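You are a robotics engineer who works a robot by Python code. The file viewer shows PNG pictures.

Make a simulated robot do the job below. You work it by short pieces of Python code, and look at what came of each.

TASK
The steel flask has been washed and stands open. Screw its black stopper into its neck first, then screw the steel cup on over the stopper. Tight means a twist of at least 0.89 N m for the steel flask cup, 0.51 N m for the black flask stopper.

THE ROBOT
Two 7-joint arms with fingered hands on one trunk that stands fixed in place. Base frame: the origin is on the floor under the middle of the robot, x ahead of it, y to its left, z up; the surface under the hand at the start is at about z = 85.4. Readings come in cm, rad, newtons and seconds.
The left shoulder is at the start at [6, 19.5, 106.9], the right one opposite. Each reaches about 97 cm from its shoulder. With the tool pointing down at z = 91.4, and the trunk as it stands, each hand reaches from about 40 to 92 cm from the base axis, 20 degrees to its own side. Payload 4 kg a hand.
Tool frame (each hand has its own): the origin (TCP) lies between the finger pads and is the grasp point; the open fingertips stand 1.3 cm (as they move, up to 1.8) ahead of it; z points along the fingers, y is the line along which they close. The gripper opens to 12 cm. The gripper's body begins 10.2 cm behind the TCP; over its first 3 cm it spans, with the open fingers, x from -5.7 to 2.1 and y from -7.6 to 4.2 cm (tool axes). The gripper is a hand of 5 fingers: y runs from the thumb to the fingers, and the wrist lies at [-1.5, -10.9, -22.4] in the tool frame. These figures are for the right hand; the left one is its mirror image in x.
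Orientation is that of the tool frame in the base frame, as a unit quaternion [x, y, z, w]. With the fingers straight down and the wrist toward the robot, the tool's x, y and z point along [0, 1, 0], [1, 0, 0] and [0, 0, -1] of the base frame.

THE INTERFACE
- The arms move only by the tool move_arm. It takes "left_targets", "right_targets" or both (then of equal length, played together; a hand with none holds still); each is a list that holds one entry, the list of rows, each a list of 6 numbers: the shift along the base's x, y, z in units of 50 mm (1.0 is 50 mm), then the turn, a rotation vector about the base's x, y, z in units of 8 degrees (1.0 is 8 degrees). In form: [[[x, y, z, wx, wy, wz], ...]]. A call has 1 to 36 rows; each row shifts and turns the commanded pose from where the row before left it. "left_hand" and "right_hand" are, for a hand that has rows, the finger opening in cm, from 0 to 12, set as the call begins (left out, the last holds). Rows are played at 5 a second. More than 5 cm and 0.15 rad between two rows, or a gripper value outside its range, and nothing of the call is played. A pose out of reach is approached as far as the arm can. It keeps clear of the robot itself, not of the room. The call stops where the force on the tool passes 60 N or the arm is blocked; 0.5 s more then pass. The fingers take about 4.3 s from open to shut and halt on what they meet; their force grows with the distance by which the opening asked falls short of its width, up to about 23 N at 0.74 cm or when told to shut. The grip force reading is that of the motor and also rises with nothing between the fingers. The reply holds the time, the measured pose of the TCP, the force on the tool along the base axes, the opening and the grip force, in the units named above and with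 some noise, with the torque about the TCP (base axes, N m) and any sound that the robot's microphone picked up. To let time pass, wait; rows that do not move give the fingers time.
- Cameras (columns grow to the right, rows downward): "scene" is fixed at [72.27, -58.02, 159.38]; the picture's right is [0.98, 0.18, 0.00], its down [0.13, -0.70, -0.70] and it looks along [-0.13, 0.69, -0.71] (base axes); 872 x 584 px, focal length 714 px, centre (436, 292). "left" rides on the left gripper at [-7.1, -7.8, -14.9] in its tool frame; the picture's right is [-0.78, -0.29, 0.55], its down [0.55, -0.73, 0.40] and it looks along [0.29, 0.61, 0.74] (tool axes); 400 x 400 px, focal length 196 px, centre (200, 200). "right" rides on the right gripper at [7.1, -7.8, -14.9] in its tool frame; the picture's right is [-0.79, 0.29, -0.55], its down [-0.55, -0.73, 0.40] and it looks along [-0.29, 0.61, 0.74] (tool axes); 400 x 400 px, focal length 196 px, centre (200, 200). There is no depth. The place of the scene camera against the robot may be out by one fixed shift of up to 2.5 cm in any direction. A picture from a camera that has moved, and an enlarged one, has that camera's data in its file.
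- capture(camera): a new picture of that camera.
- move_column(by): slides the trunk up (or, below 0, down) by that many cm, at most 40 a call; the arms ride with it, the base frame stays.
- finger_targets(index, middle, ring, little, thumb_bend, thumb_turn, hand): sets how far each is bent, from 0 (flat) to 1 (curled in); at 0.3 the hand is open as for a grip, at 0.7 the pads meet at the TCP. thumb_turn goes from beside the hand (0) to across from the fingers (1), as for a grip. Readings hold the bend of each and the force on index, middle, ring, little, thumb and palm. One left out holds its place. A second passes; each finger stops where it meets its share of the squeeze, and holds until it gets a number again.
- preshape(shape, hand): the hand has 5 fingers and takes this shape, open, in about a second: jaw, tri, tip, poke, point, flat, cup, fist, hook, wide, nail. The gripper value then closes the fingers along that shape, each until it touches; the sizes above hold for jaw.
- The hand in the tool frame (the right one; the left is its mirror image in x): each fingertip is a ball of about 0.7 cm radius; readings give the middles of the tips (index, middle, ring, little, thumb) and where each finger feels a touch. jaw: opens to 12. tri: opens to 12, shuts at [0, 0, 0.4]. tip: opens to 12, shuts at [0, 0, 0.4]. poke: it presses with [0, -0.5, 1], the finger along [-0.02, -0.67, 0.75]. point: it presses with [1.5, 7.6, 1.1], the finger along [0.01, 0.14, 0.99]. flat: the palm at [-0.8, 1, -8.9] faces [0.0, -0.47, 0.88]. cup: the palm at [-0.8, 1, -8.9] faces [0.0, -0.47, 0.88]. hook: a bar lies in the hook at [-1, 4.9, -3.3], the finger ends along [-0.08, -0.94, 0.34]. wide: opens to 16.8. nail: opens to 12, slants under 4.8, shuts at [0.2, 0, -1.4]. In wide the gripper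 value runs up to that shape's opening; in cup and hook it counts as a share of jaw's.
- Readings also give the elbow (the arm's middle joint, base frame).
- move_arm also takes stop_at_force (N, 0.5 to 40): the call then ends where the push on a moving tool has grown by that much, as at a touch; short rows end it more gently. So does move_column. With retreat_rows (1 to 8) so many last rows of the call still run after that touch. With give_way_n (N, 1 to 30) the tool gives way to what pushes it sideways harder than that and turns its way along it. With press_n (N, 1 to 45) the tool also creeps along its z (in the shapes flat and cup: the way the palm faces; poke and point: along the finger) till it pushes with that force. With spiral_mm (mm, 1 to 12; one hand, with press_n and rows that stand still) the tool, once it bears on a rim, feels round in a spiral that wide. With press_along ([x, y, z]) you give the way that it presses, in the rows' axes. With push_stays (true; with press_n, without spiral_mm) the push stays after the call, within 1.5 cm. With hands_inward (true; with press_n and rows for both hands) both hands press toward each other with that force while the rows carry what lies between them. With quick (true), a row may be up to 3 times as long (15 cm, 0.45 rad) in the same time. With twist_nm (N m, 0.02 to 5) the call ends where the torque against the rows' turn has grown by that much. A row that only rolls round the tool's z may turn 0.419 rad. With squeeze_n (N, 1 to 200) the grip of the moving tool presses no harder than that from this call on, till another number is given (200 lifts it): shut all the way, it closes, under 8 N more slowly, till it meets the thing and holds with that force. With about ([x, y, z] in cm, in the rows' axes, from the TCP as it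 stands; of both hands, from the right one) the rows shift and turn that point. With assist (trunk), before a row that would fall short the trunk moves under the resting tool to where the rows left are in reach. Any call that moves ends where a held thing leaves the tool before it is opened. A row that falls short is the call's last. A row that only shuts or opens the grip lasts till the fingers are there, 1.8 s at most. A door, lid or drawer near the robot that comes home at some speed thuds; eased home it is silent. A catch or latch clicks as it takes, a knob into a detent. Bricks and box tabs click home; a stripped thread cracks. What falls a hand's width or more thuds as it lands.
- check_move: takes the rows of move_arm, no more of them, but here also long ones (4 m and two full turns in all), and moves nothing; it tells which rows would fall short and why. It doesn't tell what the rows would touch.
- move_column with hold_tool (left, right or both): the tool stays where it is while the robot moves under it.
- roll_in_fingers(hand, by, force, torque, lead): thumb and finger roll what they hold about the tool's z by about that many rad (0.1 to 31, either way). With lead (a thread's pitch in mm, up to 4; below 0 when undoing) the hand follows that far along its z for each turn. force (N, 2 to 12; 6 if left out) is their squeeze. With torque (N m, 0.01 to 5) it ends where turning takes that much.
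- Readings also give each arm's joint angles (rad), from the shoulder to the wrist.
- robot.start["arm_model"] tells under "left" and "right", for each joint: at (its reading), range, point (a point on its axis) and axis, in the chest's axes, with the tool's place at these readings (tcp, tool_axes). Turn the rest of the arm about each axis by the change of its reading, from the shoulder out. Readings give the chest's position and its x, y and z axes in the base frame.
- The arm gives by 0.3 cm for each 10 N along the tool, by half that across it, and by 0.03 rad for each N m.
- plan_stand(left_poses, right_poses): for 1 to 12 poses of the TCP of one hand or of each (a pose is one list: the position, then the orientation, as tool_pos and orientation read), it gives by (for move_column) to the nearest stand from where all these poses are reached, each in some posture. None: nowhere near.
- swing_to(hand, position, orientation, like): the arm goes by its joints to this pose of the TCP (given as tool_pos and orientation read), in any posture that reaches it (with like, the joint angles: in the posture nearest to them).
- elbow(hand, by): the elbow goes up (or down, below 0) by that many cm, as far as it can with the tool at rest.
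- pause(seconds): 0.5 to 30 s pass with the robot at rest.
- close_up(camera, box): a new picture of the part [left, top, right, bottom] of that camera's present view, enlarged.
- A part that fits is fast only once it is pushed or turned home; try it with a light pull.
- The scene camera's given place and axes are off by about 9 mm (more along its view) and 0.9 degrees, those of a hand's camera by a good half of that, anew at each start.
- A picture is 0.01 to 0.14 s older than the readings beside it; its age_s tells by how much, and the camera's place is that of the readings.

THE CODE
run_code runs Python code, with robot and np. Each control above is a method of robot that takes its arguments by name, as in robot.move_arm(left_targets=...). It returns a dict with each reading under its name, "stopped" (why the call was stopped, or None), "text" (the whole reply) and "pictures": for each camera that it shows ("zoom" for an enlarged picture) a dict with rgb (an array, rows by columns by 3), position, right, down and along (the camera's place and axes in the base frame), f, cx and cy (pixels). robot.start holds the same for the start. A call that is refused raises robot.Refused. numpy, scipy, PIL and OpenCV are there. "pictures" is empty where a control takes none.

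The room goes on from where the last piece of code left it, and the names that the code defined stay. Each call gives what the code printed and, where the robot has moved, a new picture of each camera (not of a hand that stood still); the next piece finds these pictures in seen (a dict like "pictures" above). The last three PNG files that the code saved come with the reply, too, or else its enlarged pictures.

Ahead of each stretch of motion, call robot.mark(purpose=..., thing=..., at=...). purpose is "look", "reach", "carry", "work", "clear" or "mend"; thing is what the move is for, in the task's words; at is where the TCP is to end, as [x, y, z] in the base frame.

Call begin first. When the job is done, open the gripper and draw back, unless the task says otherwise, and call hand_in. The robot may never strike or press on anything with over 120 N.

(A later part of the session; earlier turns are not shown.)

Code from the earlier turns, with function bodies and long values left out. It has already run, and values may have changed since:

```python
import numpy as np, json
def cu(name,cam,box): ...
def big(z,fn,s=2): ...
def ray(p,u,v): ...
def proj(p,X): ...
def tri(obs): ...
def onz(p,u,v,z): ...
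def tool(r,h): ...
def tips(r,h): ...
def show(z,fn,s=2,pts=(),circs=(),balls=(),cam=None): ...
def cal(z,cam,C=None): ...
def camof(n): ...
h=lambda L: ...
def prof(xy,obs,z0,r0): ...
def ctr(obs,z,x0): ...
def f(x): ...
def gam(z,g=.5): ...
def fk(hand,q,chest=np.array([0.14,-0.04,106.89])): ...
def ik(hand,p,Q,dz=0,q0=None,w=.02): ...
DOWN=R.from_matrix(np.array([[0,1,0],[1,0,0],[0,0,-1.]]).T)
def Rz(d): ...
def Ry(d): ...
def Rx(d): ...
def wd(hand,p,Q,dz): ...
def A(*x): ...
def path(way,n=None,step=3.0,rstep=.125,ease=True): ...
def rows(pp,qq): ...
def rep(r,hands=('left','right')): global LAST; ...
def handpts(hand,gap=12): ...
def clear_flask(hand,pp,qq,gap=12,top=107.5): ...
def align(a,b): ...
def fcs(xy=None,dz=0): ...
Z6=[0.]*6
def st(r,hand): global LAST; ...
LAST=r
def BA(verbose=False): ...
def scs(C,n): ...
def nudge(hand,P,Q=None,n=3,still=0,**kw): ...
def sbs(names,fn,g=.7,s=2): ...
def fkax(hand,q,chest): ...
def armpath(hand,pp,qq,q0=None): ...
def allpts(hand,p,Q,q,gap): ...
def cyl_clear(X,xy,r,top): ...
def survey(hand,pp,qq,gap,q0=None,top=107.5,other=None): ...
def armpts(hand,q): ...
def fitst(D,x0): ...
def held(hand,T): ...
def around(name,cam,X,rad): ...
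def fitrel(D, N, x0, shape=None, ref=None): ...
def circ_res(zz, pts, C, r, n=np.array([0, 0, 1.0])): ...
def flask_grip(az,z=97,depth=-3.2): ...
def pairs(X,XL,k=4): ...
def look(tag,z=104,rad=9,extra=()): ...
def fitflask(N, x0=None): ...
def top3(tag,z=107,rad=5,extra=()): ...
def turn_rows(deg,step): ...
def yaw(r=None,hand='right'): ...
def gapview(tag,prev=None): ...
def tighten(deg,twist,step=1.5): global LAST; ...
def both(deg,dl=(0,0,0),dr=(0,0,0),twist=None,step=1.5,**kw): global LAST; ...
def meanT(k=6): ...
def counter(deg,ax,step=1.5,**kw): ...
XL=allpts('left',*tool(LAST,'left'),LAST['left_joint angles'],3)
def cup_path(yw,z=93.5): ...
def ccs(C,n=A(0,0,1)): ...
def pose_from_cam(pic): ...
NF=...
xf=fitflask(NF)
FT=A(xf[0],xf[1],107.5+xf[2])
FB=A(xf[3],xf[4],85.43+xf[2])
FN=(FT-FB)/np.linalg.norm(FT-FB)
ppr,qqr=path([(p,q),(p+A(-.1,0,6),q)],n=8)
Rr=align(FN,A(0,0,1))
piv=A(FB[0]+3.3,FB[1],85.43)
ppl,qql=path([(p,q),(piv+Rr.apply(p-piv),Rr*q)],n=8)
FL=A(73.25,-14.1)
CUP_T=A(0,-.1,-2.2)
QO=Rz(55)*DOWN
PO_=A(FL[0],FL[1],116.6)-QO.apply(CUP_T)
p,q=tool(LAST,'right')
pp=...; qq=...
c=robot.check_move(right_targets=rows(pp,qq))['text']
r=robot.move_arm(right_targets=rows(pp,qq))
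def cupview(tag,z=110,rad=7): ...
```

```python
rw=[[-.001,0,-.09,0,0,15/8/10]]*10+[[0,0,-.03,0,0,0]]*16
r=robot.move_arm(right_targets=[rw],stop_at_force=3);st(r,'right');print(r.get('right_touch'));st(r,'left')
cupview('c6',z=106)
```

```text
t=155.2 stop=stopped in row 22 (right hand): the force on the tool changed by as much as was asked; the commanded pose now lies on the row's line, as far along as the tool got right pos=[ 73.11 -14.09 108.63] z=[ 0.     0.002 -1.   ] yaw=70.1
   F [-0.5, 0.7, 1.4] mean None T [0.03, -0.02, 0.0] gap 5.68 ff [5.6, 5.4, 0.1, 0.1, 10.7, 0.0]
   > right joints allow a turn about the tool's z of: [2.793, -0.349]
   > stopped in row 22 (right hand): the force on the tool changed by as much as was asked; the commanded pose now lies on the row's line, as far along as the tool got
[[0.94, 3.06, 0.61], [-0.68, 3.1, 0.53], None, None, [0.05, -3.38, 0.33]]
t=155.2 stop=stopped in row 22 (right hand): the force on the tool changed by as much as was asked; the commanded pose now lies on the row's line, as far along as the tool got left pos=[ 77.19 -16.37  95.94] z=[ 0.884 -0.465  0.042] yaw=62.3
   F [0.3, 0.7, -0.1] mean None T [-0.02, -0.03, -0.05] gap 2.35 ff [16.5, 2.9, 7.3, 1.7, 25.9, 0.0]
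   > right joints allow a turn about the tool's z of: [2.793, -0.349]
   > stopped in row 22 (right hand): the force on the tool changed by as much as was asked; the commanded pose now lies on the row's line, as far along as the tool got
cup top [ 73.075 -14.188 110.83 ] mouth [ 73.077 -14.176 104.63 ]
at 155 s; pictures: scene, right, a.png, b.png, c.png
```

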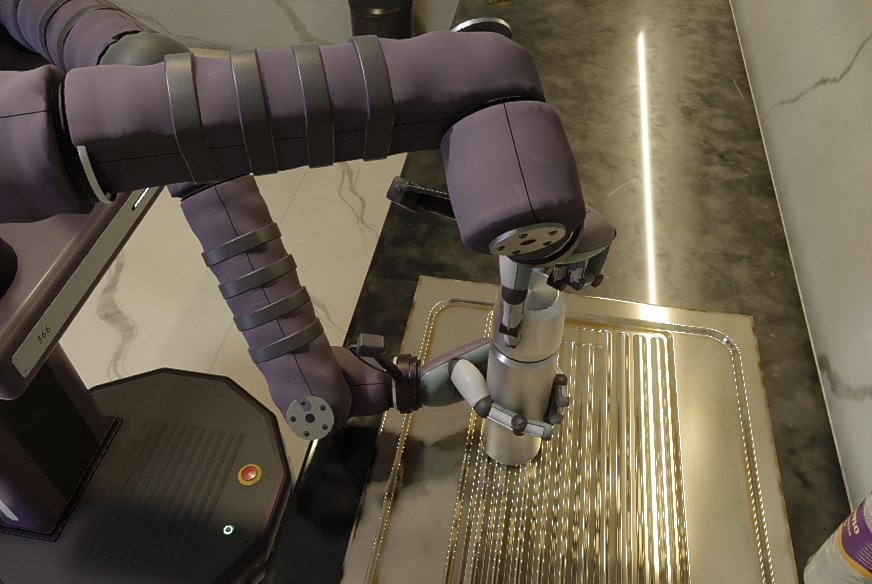

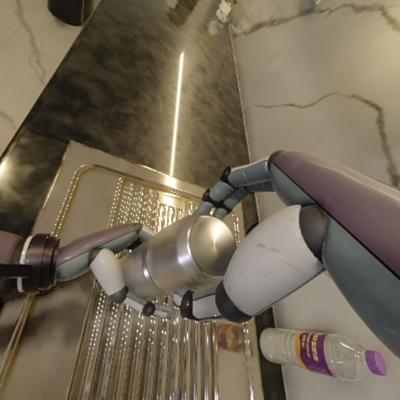

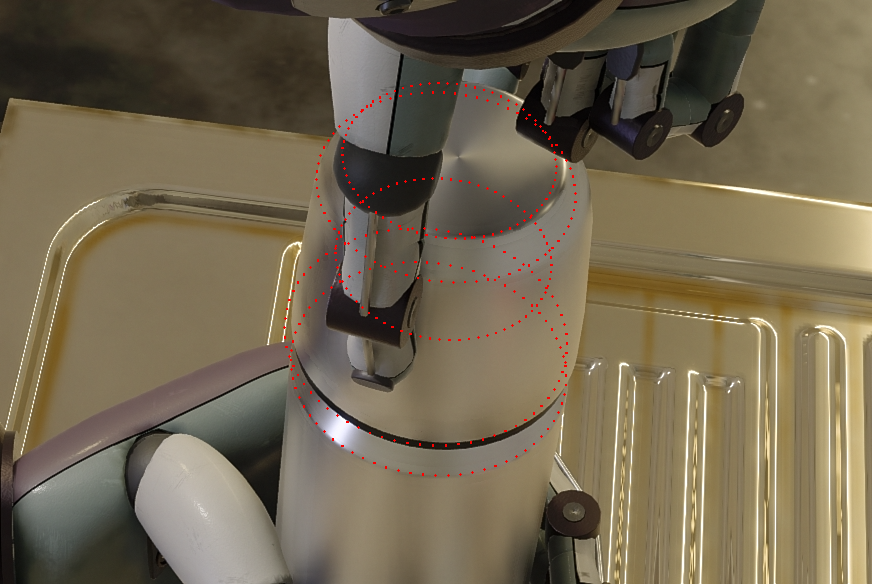

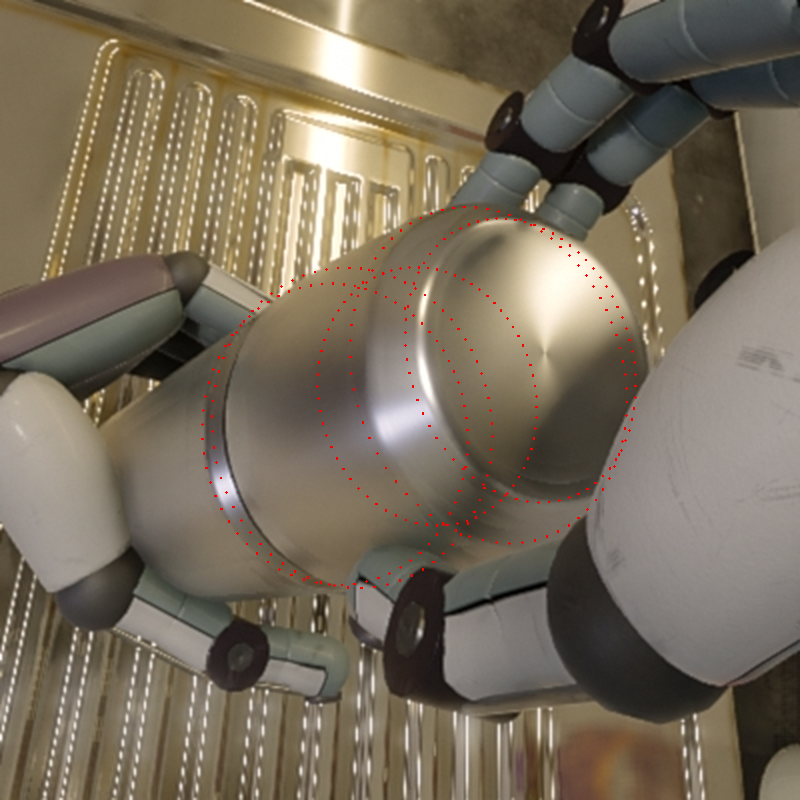

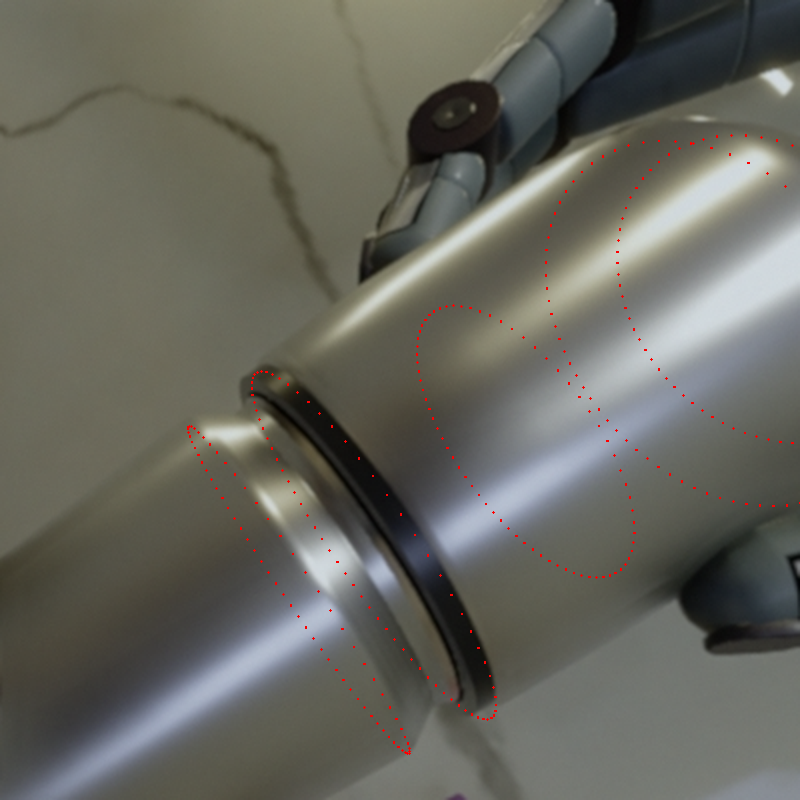

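```python
robot.mark(purpose="work",thing="steel flask cup",at=[73.25,-14.1,107.9])
def gapc(tag,prev):
    cu('l_'+tag,'left',[200,95,340,235]);sbs([prev,'l_'+tag],'b.png',.8)
cu('l_k0','left',[200,95,340,235])
rw=turn_rows(-68-yaw(),7)
for x in rw[:5]:x[0]=.1/5/5
r=robot.move_arm(right_targets=[rw],right_hand=0,squeeze_n=14,press_n=3,twist_nm=.3);st(r,'right');print(r.get('right_touch'),r['right_elbow']);st(r,'left')
gapc('k1','l_k0')
```

```text
t=160.1 stop=None right pos=[ 73.35 -14.17 108.47] z=[-0.002 -0.002 -1.   ] yaw=-67.7
   F [-1.8, -1.9, 3.6] mean None T [0.04, 0.04, 0.08] gap 5.69 ff [8.5, 7.4, 0.0, 0.0, 15.5, 0.0]
   > right joints allow a turn about the tool's z of: [0.349, -2.793]
[[0.76, 3.13, 0.44], [-0.82, 3.09, 0.47], None, None, [-0.05, -3.28, 0.39]] [32.02, -8.62, 137.86]
t=160.1 stop=None left pos=[ 77.24 -16.34  95.94] z=[ 0.882 -0.469  0.041] yaw=62.0
   F [2.9, 0.9, -0.5] mean None T [-0.09, 0.01, -0.18] gap 2.35 ff [17.7, 3.5, 6.8, 1.6, 25.2, 0.1]
   > right joints allow a turn about the tool's z of: [0.349, -2.793]
at 160 s; pictures: scene, right, b.png
```

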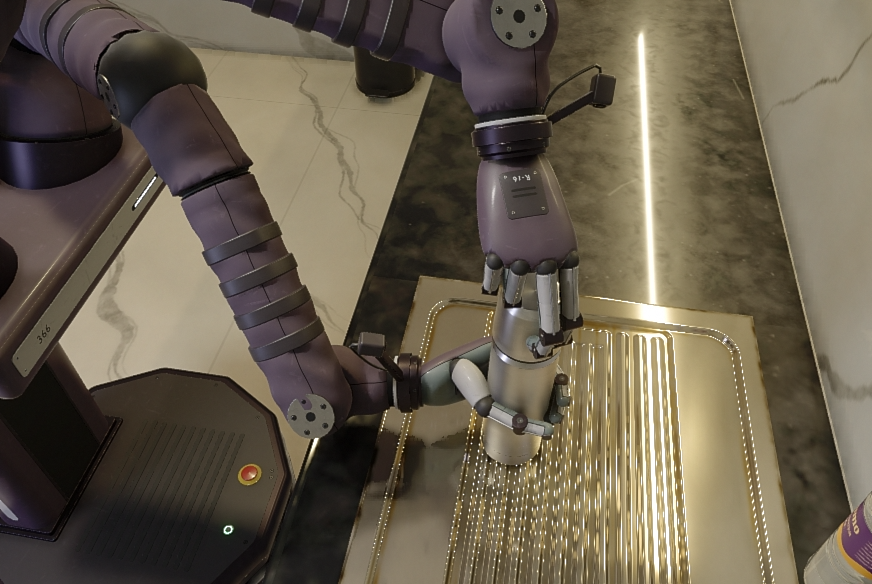

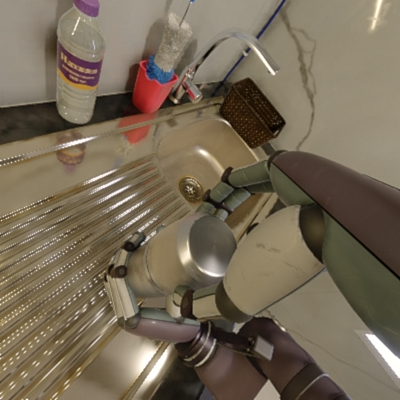

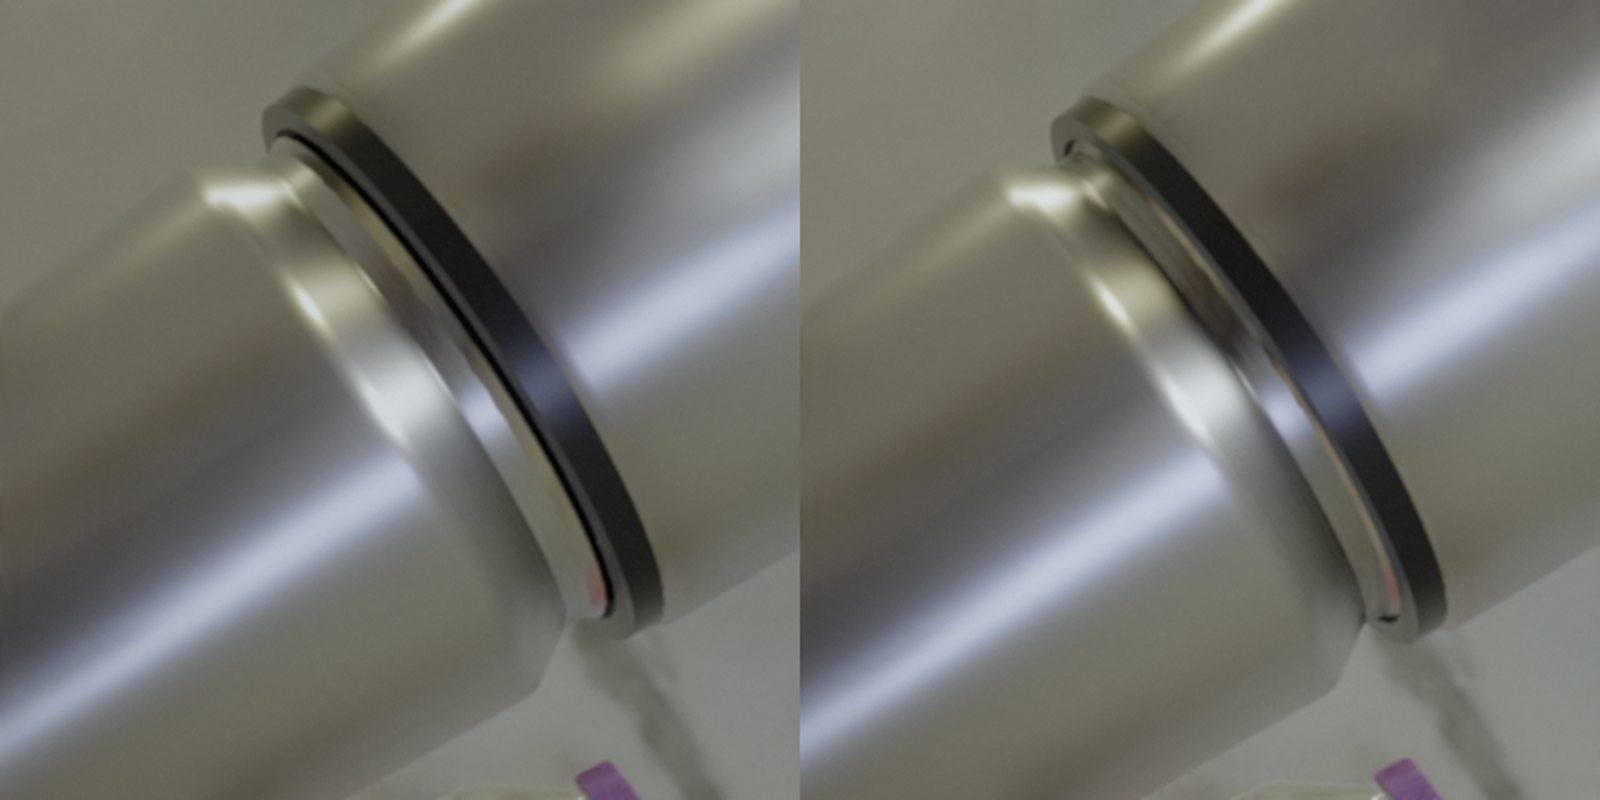

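```python
def stroke(tag,prev,start=72,end=-70,shift=(0,0,0),step=6,sq=18,twist=.4):
    rw=turn_rows(start-yaw(),12)
    for x in rw:
        for i in range(3):x[i]=shift[i]/5/len(rw)
    r=robot.move_arm(right_targets=[[Z6]*2+rw],right_hand=8.0);st(r,'right')
    r=robot.move_arm(right_targets=[[Z6]*5],right_hand=0,squeeze_n=sq);st(r,'right')
    r=robot.move_arm(right_targets=[turn_rows(end-yaw(),step)],press_n=3,twist_nm=twist);st(r,'right');print(r.get('right_touch'));st(r,'left')
    gapc(tag,prev);return r
r=stroke('k2','l_k1',shift=(-.12,-.03,.08))
```

```text
t=165.2 stop=None right pos=[ 73.1  -13.94 108.3 ] z=[ 0.004  0.001 -1.   ] yaw=72.1
   F [0.0, 0.7, 0.5] mean None T [-0.02, -0.01, 0.0] gap 8.2 ff [0.2, 0.0, 0.0, 0.0, 0.0, 0.0]
   > right joints allow a turn about the tool's z of: [2.793, -0.349]
t=167.4 stop=None right pos=[ 73.1  -13.97 108.31] z=[ 0.002  0.002 -1.   ] yaw=71.9
   F [0.4, -0.7, -0.5] mean [-0.01, 0.03, -0.14] T [0.0, 0.02, -0.03] gap 5.59 ff [9.8, 8.9, 0.0, 0.0, 19.1, 0.0]
   > right joints allow a turn about the tool's z of: [2.793, -0.349]
t=173.1 stop=None right pos=[ 73.17 -14.14 108.26] z=[-0.008 -0.001 -1.   ] yaw=-70.0
   F [-0.5, -2.6, 3.6] mean None T [-0.02, -0.01, 0.03] gap 5.59 ff [10.7, 10.0, 0.1, 0.1, 19.2, 0.0]
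   > right joints allow a turn about the tool's z of: [0.175, -2.793]
[[0.84, 3.12, 0.49], [-0.78, 2.99, 0.53], None, None, [0.07, -3.37, 0.4]]
t=173.1 stop=None left pos=[ 77.19 -16.31  95.95] z=[ 0.883 -0.468  0.042] yaw=62.1
   F [1.7, 1.7, -0.9] mean None T [-0.12, -0.07, -0.16] gap 2.35 ff [17.5, 3.4, 7.1, 1.6, 25.4, 0.0]
   > right joints allow a turn about the tool's z of: [0.175, -2.793]
at 173 s; pictures: scene, b.png
```

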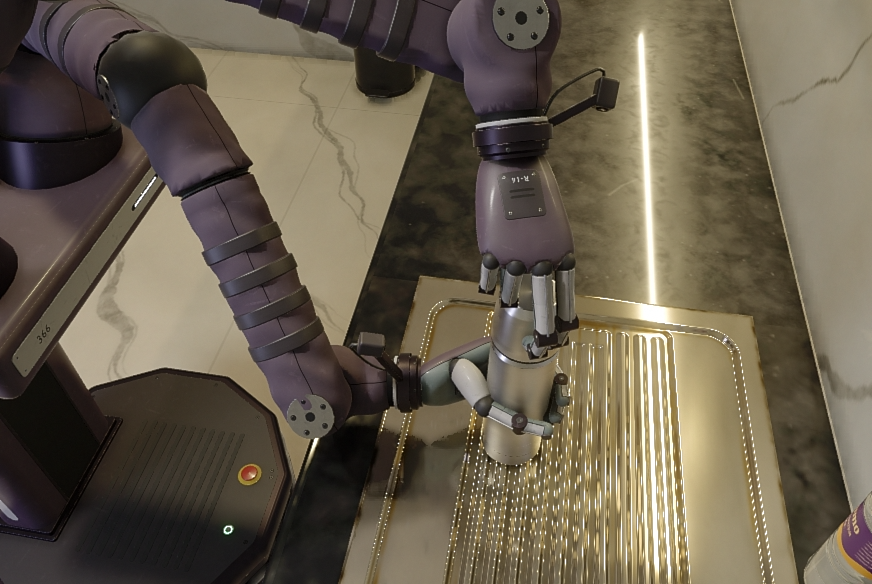

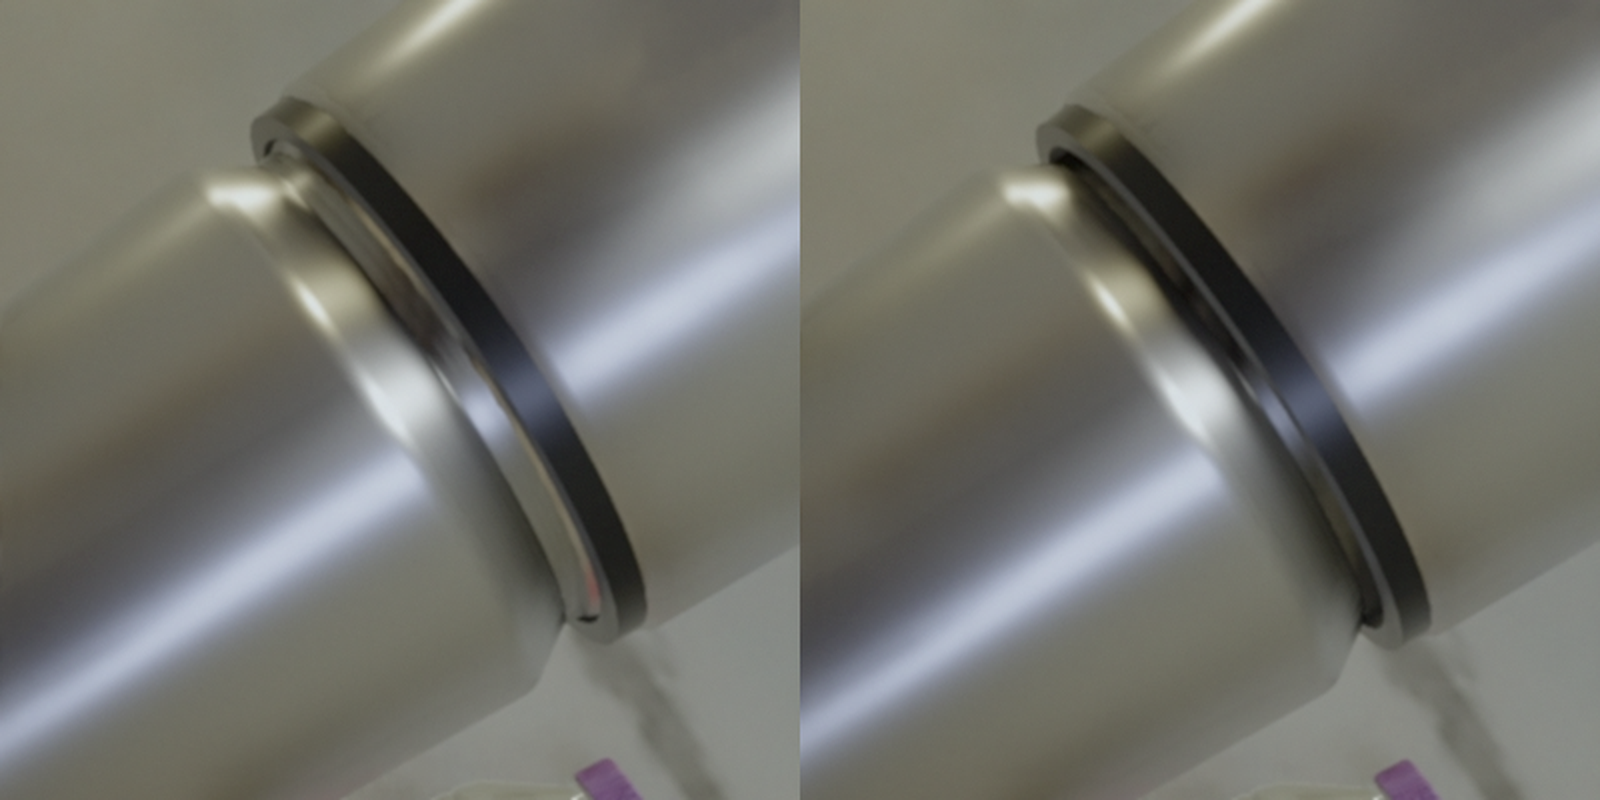

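```python
r=stroke('k3','l_k2',shift=(0,-.1,0),sq=200,step=5.5)
```

```text
t=177.4 stop=None right pos=[ 73.36 -14.08 107.95] z=[ 0.005  0.003 -1.   ] yaw=71.9
   F [-1.2, 0.5, 0.7] mean None T [0.02, 0.01, -0.02] gap 8.16 ff [0.0, 0.0, 0.0, 0.0, 0.0, 0.1]
   > right joints allow a turn about the tool's z of: [2.793, -0.349]
t=179.8 stop=None right pos=[ 73.39 -14.08 107.96] z=[ 0.004  0.001 -1.   ] yaw=71.9
   F [0.1, 0.2, 0.1] mean [0.09, 0.14, 0.19] T [-0.06, 0.03, -0.01] gap 5.6 ff [12.5, 12.4, 0.0, 0.0, 24.4, 0.1]
   > right joints allow a turn about the tool's z of: [2.793, -0.349]
t=183.3 stop=stopped in row 15 (right hand): the torque grew by the amount asked; the commanded pose is now the measured one right pos=[ 73.22 -14.01 107.93] z=[-0.004 -0.002 -1.   ] yaw=4.9
   F [-1.1, -1.8, 1.8] mean None T [-0.01, -0.01, 0.43] gap 5.54 ff [13.9, 10.3, 0.0, 0.0, 24.9, 0.0]
   > right joints allow a turn about the tool's z of: [1.571, -1.571]
   > stopped in row 15 (right hand): the torque grew by the amount asked; the commanded pose is now the measured one
[[0.77, 3.1, 0.59], [-0.74, 3.14, 0.5], None, None, [-0.39, -3.33, 0.41]]
t=183.3 stop=stopped in row 15 (right hand): the torque grew by the amount asked; the commanded pose is now the measured one left pos=[ 77.16 -16.28  95.99] z=[ 0.871 -0.489  0.043] yaw=60.8
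   F [0.2, 1.6, 1.0] mean None T [-0.07, -0.06, -0.45] gap 2.35 ff [17.3, 3.4, 7.2, 2.0, 25.2, 0.0]
   > right joints allow a turn about the tool's z of: [1.571, -1.571]
   > stopped in row 15 (right hand): the torque grew by the amount asked; the commanded pose is now the measured one
at 183 s; pictures: scene, right, b.png
```

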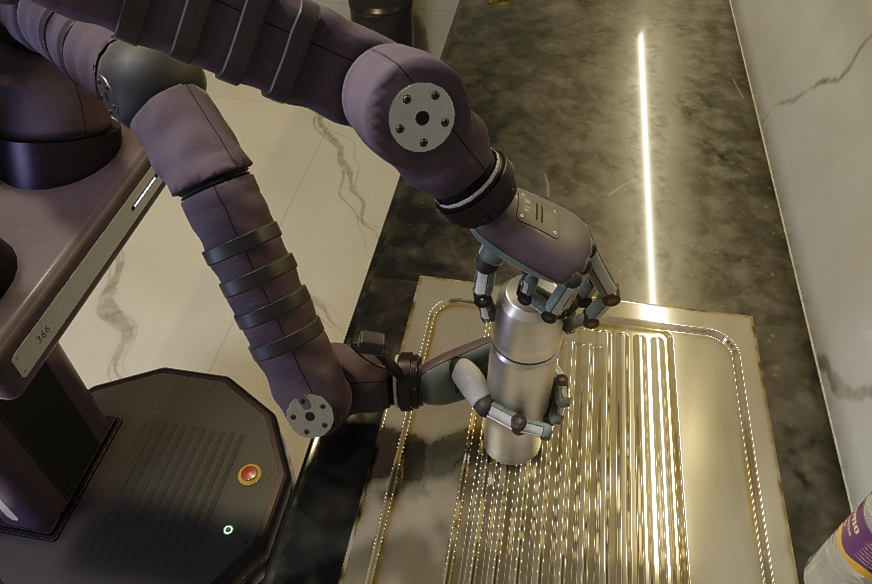

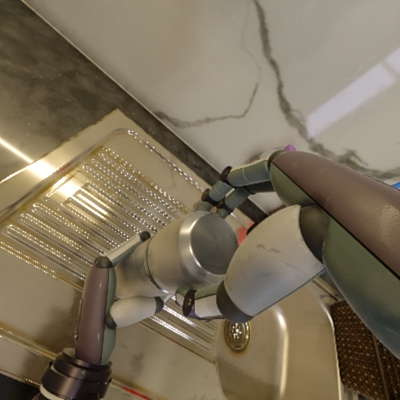

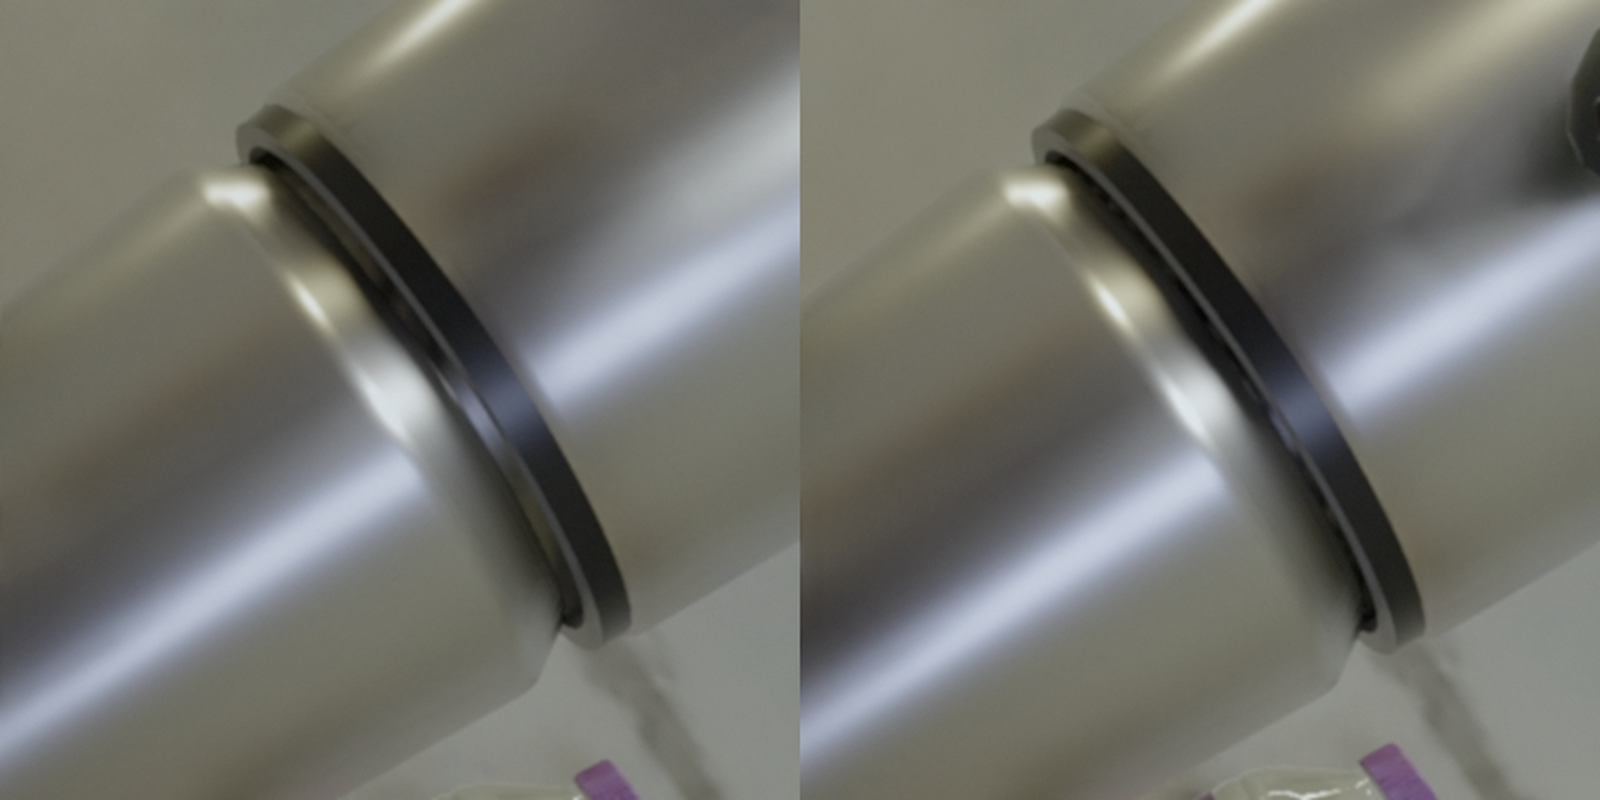

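```python
r=both(10,twist=.6,step=2);print(r['right_fingertips'],r['right_bend'])
if .5<r['right_ft_torque'][2]<.9 and not r['stopped']:
    r=both(9,twist=1.15-r['right_ft_torque'][2],step=1.8);print(r['right_fingertips'],r['right_bend'])
gapc('k4','l_k3')
```

```text
t=184.8 yaw=-4.1 Lyaw=60.0 TR=[0.02, -0.01, 0.82] TL=[-0.01, -0.1, -0.85] FR=[-0.3, -1.5, 0.5] FL=[0.3, 1.8, 0.6]
   ffR=[15.0, 10.2, 0.0, 0.1, 23.5, 0.1] ffL=[18.1, 3.7, 7.2, 2.3, 26.4, 0.0] stop=None []
   posR [73.17, -13.96, 107.93] posL [77.28, -16.44, 95.98] bendL [0.7, 0.73, 0.73, 0.6, 0.58, 1.0] 
   touchL [[-1.05, 3.42, -5.15], [1.21, 3.22, -5.25], [2.95, 2.47, -2.81], [4.75, 2.83, -6.32], [-0.15, -3.47, -4.4]] 
   touchR [[0.87, 3.14, 0.49], [-0.81, 3.09, 0.54], None, None, [-0.42, -3.28, 0.36]]
[[1.03, 3.49, 0.55], [-0.97, 3.49, 0.41], [-2.35, -0.55, -7.86], [-3.82, -0.69, -8.4], [-0.41, -3.71, 0.45]] [0.51, 0.51, 1.0, 1.0, 0.51, 1.0]
t=186.6 yaw=-13.1 Lyaw=60.0 TR=[0.05, 0.08, 0.9] TL=[0.0, -0.11, -0.95] FR=[-1.4, -1.2, -0.8] FL=[0.2, 1.4, -0.1]
   ffR=[15.5, 10.1, 0.1, 0.1, 23.5, 0.0] ffL=[18.8, 3.3, 6.5, 3.2, 29.0, 0.1] stop=None []
   posR [73.18, -14.0, 107.97] posL [77.29, -16.41, 95.98] bendL [0.71, 0.73, 0.74, 0.6, 0.58, 1.0] 
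   touchL [[-1.1, 3.32, -5.35], [1.25, 3.27, -5.04], [2.92, 2.33, -2.68], [4.8, 2.99, -6.28], [-0.08, -3.37, -4.82]] 
   touchR [[0.81, 3.06, 0.48], [-0.81, 2.94, 0.47], None, None, [0.14, -3.35, 0.52]]
[[1.03, 3.49, 0.55], [-0.95, 3.44, 0.45], [-2.35, -0.55, -7.86], [-3.82, -0.69, -8.4], [0.14, -3.77, 0.37]] [0.51, 0.52, 1.0, 1.0, 0.51, 0.99]
at 187 s; pictures: scene, right, b.png
```

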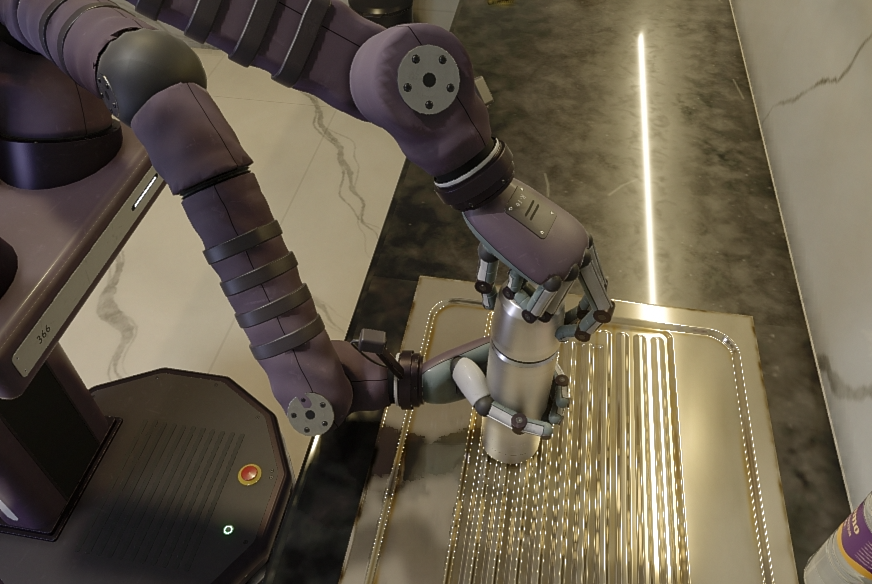

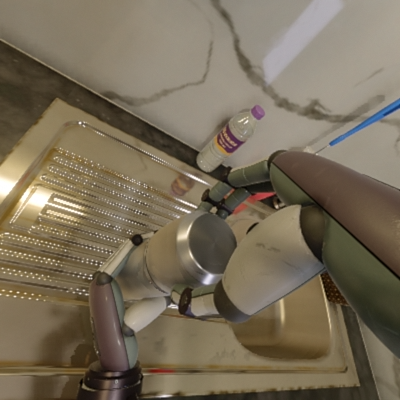

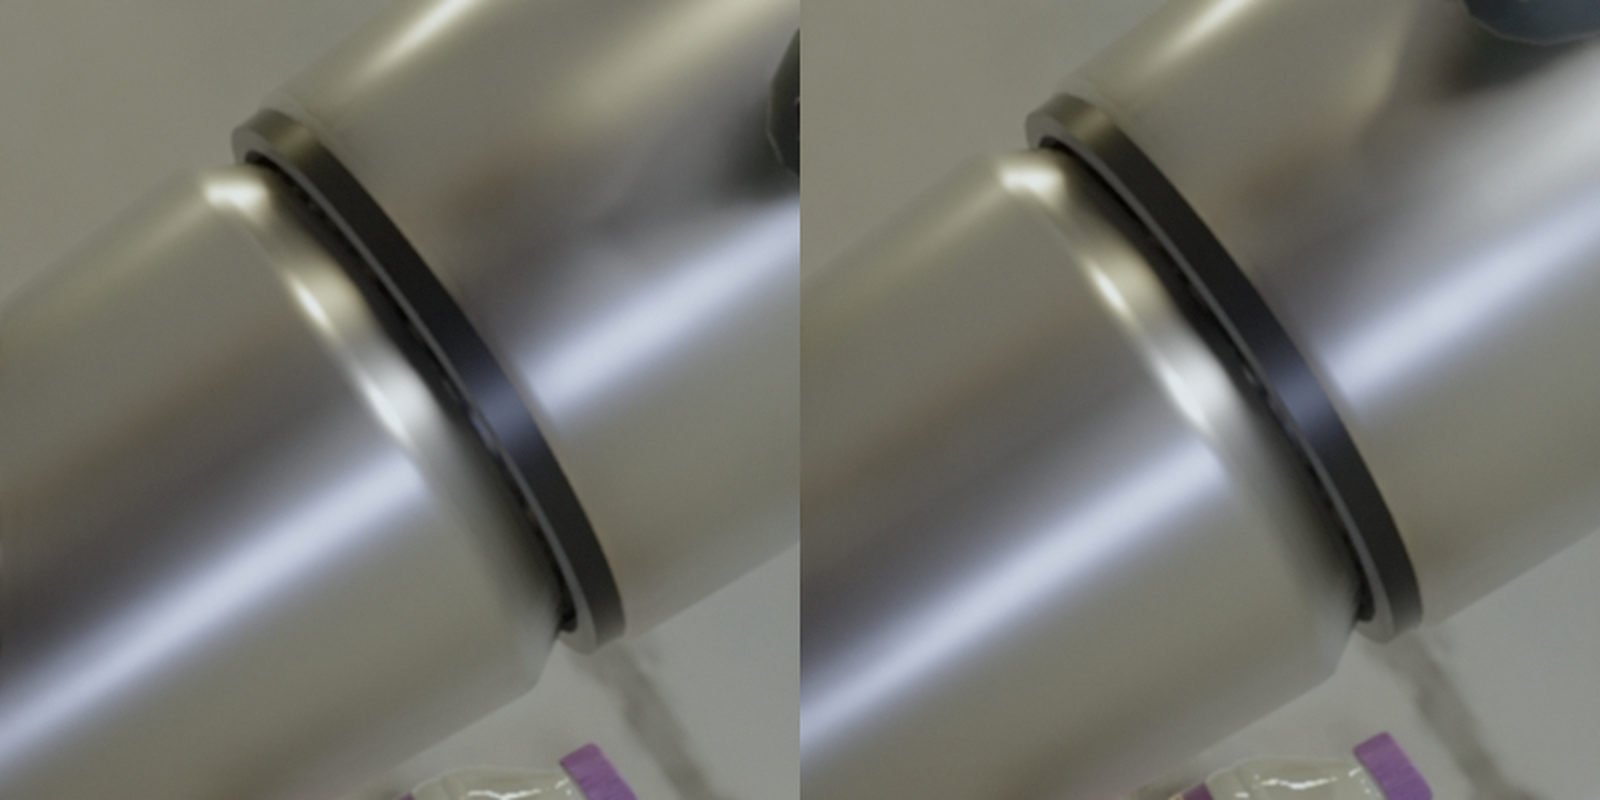

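```python
r=both(8,twist=.3,step=2);print(r['right_fingertips'],r['right_bend'])
gapc('k5','l_k4')
```

```text
t=188.3 yaw=-20.8 Lyaw=59.9 TR=[0.01, 0.02, 1.08] TL=[0.05, -0.14, -1.05] FR=[-0.5, 2.0, 0.2] FL=[1.3, 0.8, 1.0]
   ffR=[16.2, 11.4, 0.0, 0.0, 24.9, 0.1] ffL=[18.1, 3.0, 6.7, 3.5, 28.8, 0.0] stop=None []
   posR [73.27, -13.98, 108.0] posL [77.3, -16.47, 95.99] bendL [0.71, 0.73, 0.74, 0.6, 0.58, 1.0] 
   touchL [[-1.04, 3.25, -5.5], [1.25, 3.25, -5.06], [2.85, 2.42, -2.86], [4.82, 3.12, -6.17], [-0.07, -3.31, -4.53]] 
   touchR [[0.82, 3.14, 0.48], [-0.79, 3.18, 0.42], None, None, [-0.18, -3.36, 0.46]]
[[1.03, 3.49, 0.55], [-1.05, 3.49, 0.47], [-2.35, -0.55, -7.86], [-3.82, -0.69, -8.4], [-0.07, -3.81, 0.45]] [0.51, 0.51, 1.0, 1.0, 0.51, 1.0]
at 188 s; pictures: scene, right, b.png
```

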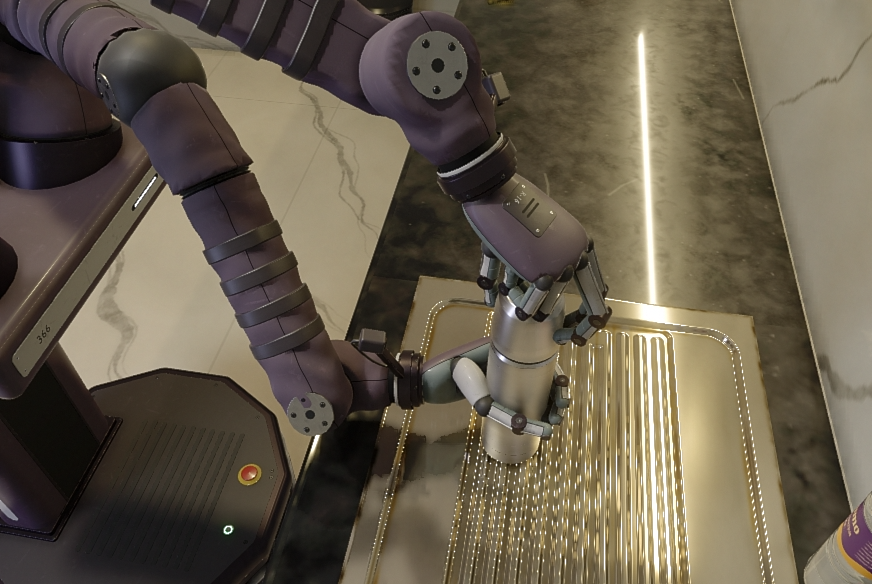

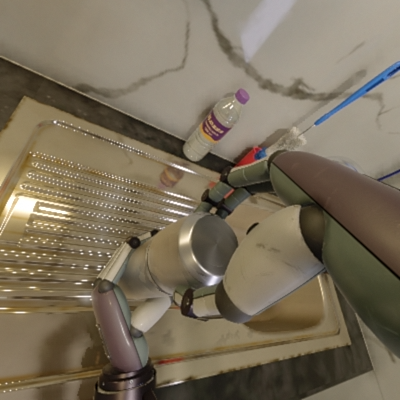

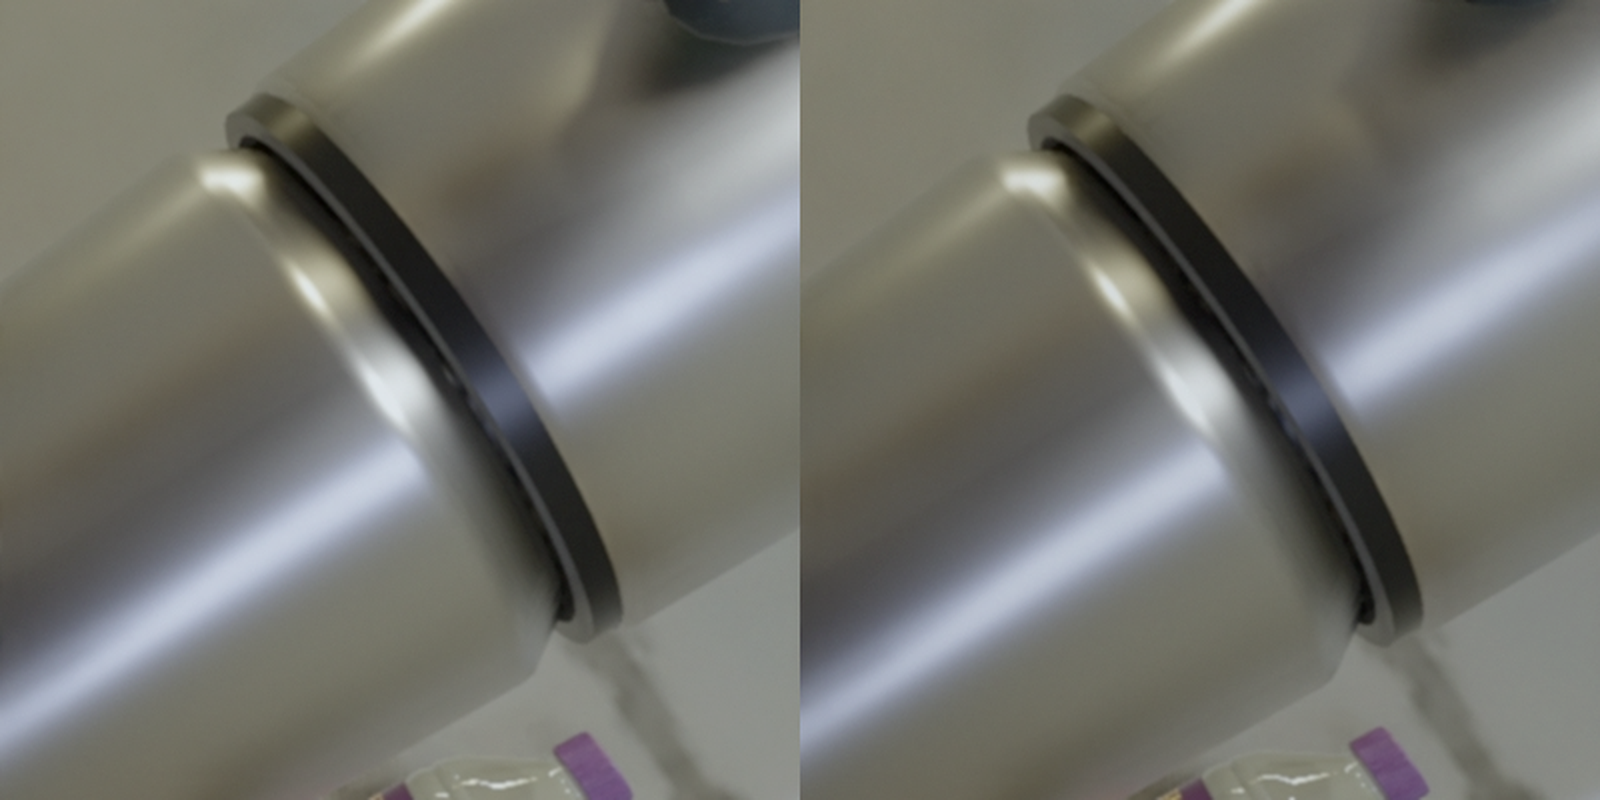

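```python
r=both(4,twist=.2,step=2);print(r['right_fingertips'],r['right_bend'])
show(cu('s_f5','scene',[460,275,620,485]),'c.png',2,circs=[fcs()[i] for i in(5,6,7)],cam='scene')
show(cu('l_f5','left',[20,20,400,400]),'a.png',2,circs=[fcs()[i] for i in(5,6,7)],cam='left')
```

```text
t=189.3 yaw=-24.5 Lyaw=59.7 TR=[0.02, 0.07, 1.19] TL=[0.16, -0.12, -1.14] FR=[-0.3, 1.6, 3.5] FL=[0.9, -1.4, 1.7]
   ffR=[16.7, 11.4, 0.0, 0.0, 25.9, 0.0] ffL=[16.9, 3.0, 7.7, 3.7, 28.7, 0.0] stop=None []
   posR [73.35, -14.16, 108.05] posL [77.31, -16.49, 96.0] bendL [0.71, 0.73, 0.74, 0.6, 0.58, 1.0] 
   touchL [[-1.14, 3.28, -5.66], [1.26, 3.23, -5.26], [2.88, 2.4, -2.88], [4.77, 3.13, -6.11], [0.05, -3.28, -4.47]] 
   touchR [[0.77, 3.11, 0.51], [-0.8, 3.14, 0.5], None, None, [-0.16, -3.32, 0.35]]
[[1.03, 3.49, 0.55], [-0.93, 3.49, 0.48], [-2.35, -0.55, -7.86], [-3.82, -0.69, -8.4], [-0.07, -3.81, 0.45]] [0.51, 0.51, 1.0, 1.0, 0.51, 1.0]
at 189 s; pictures: scene, right, c.png, a.png
```

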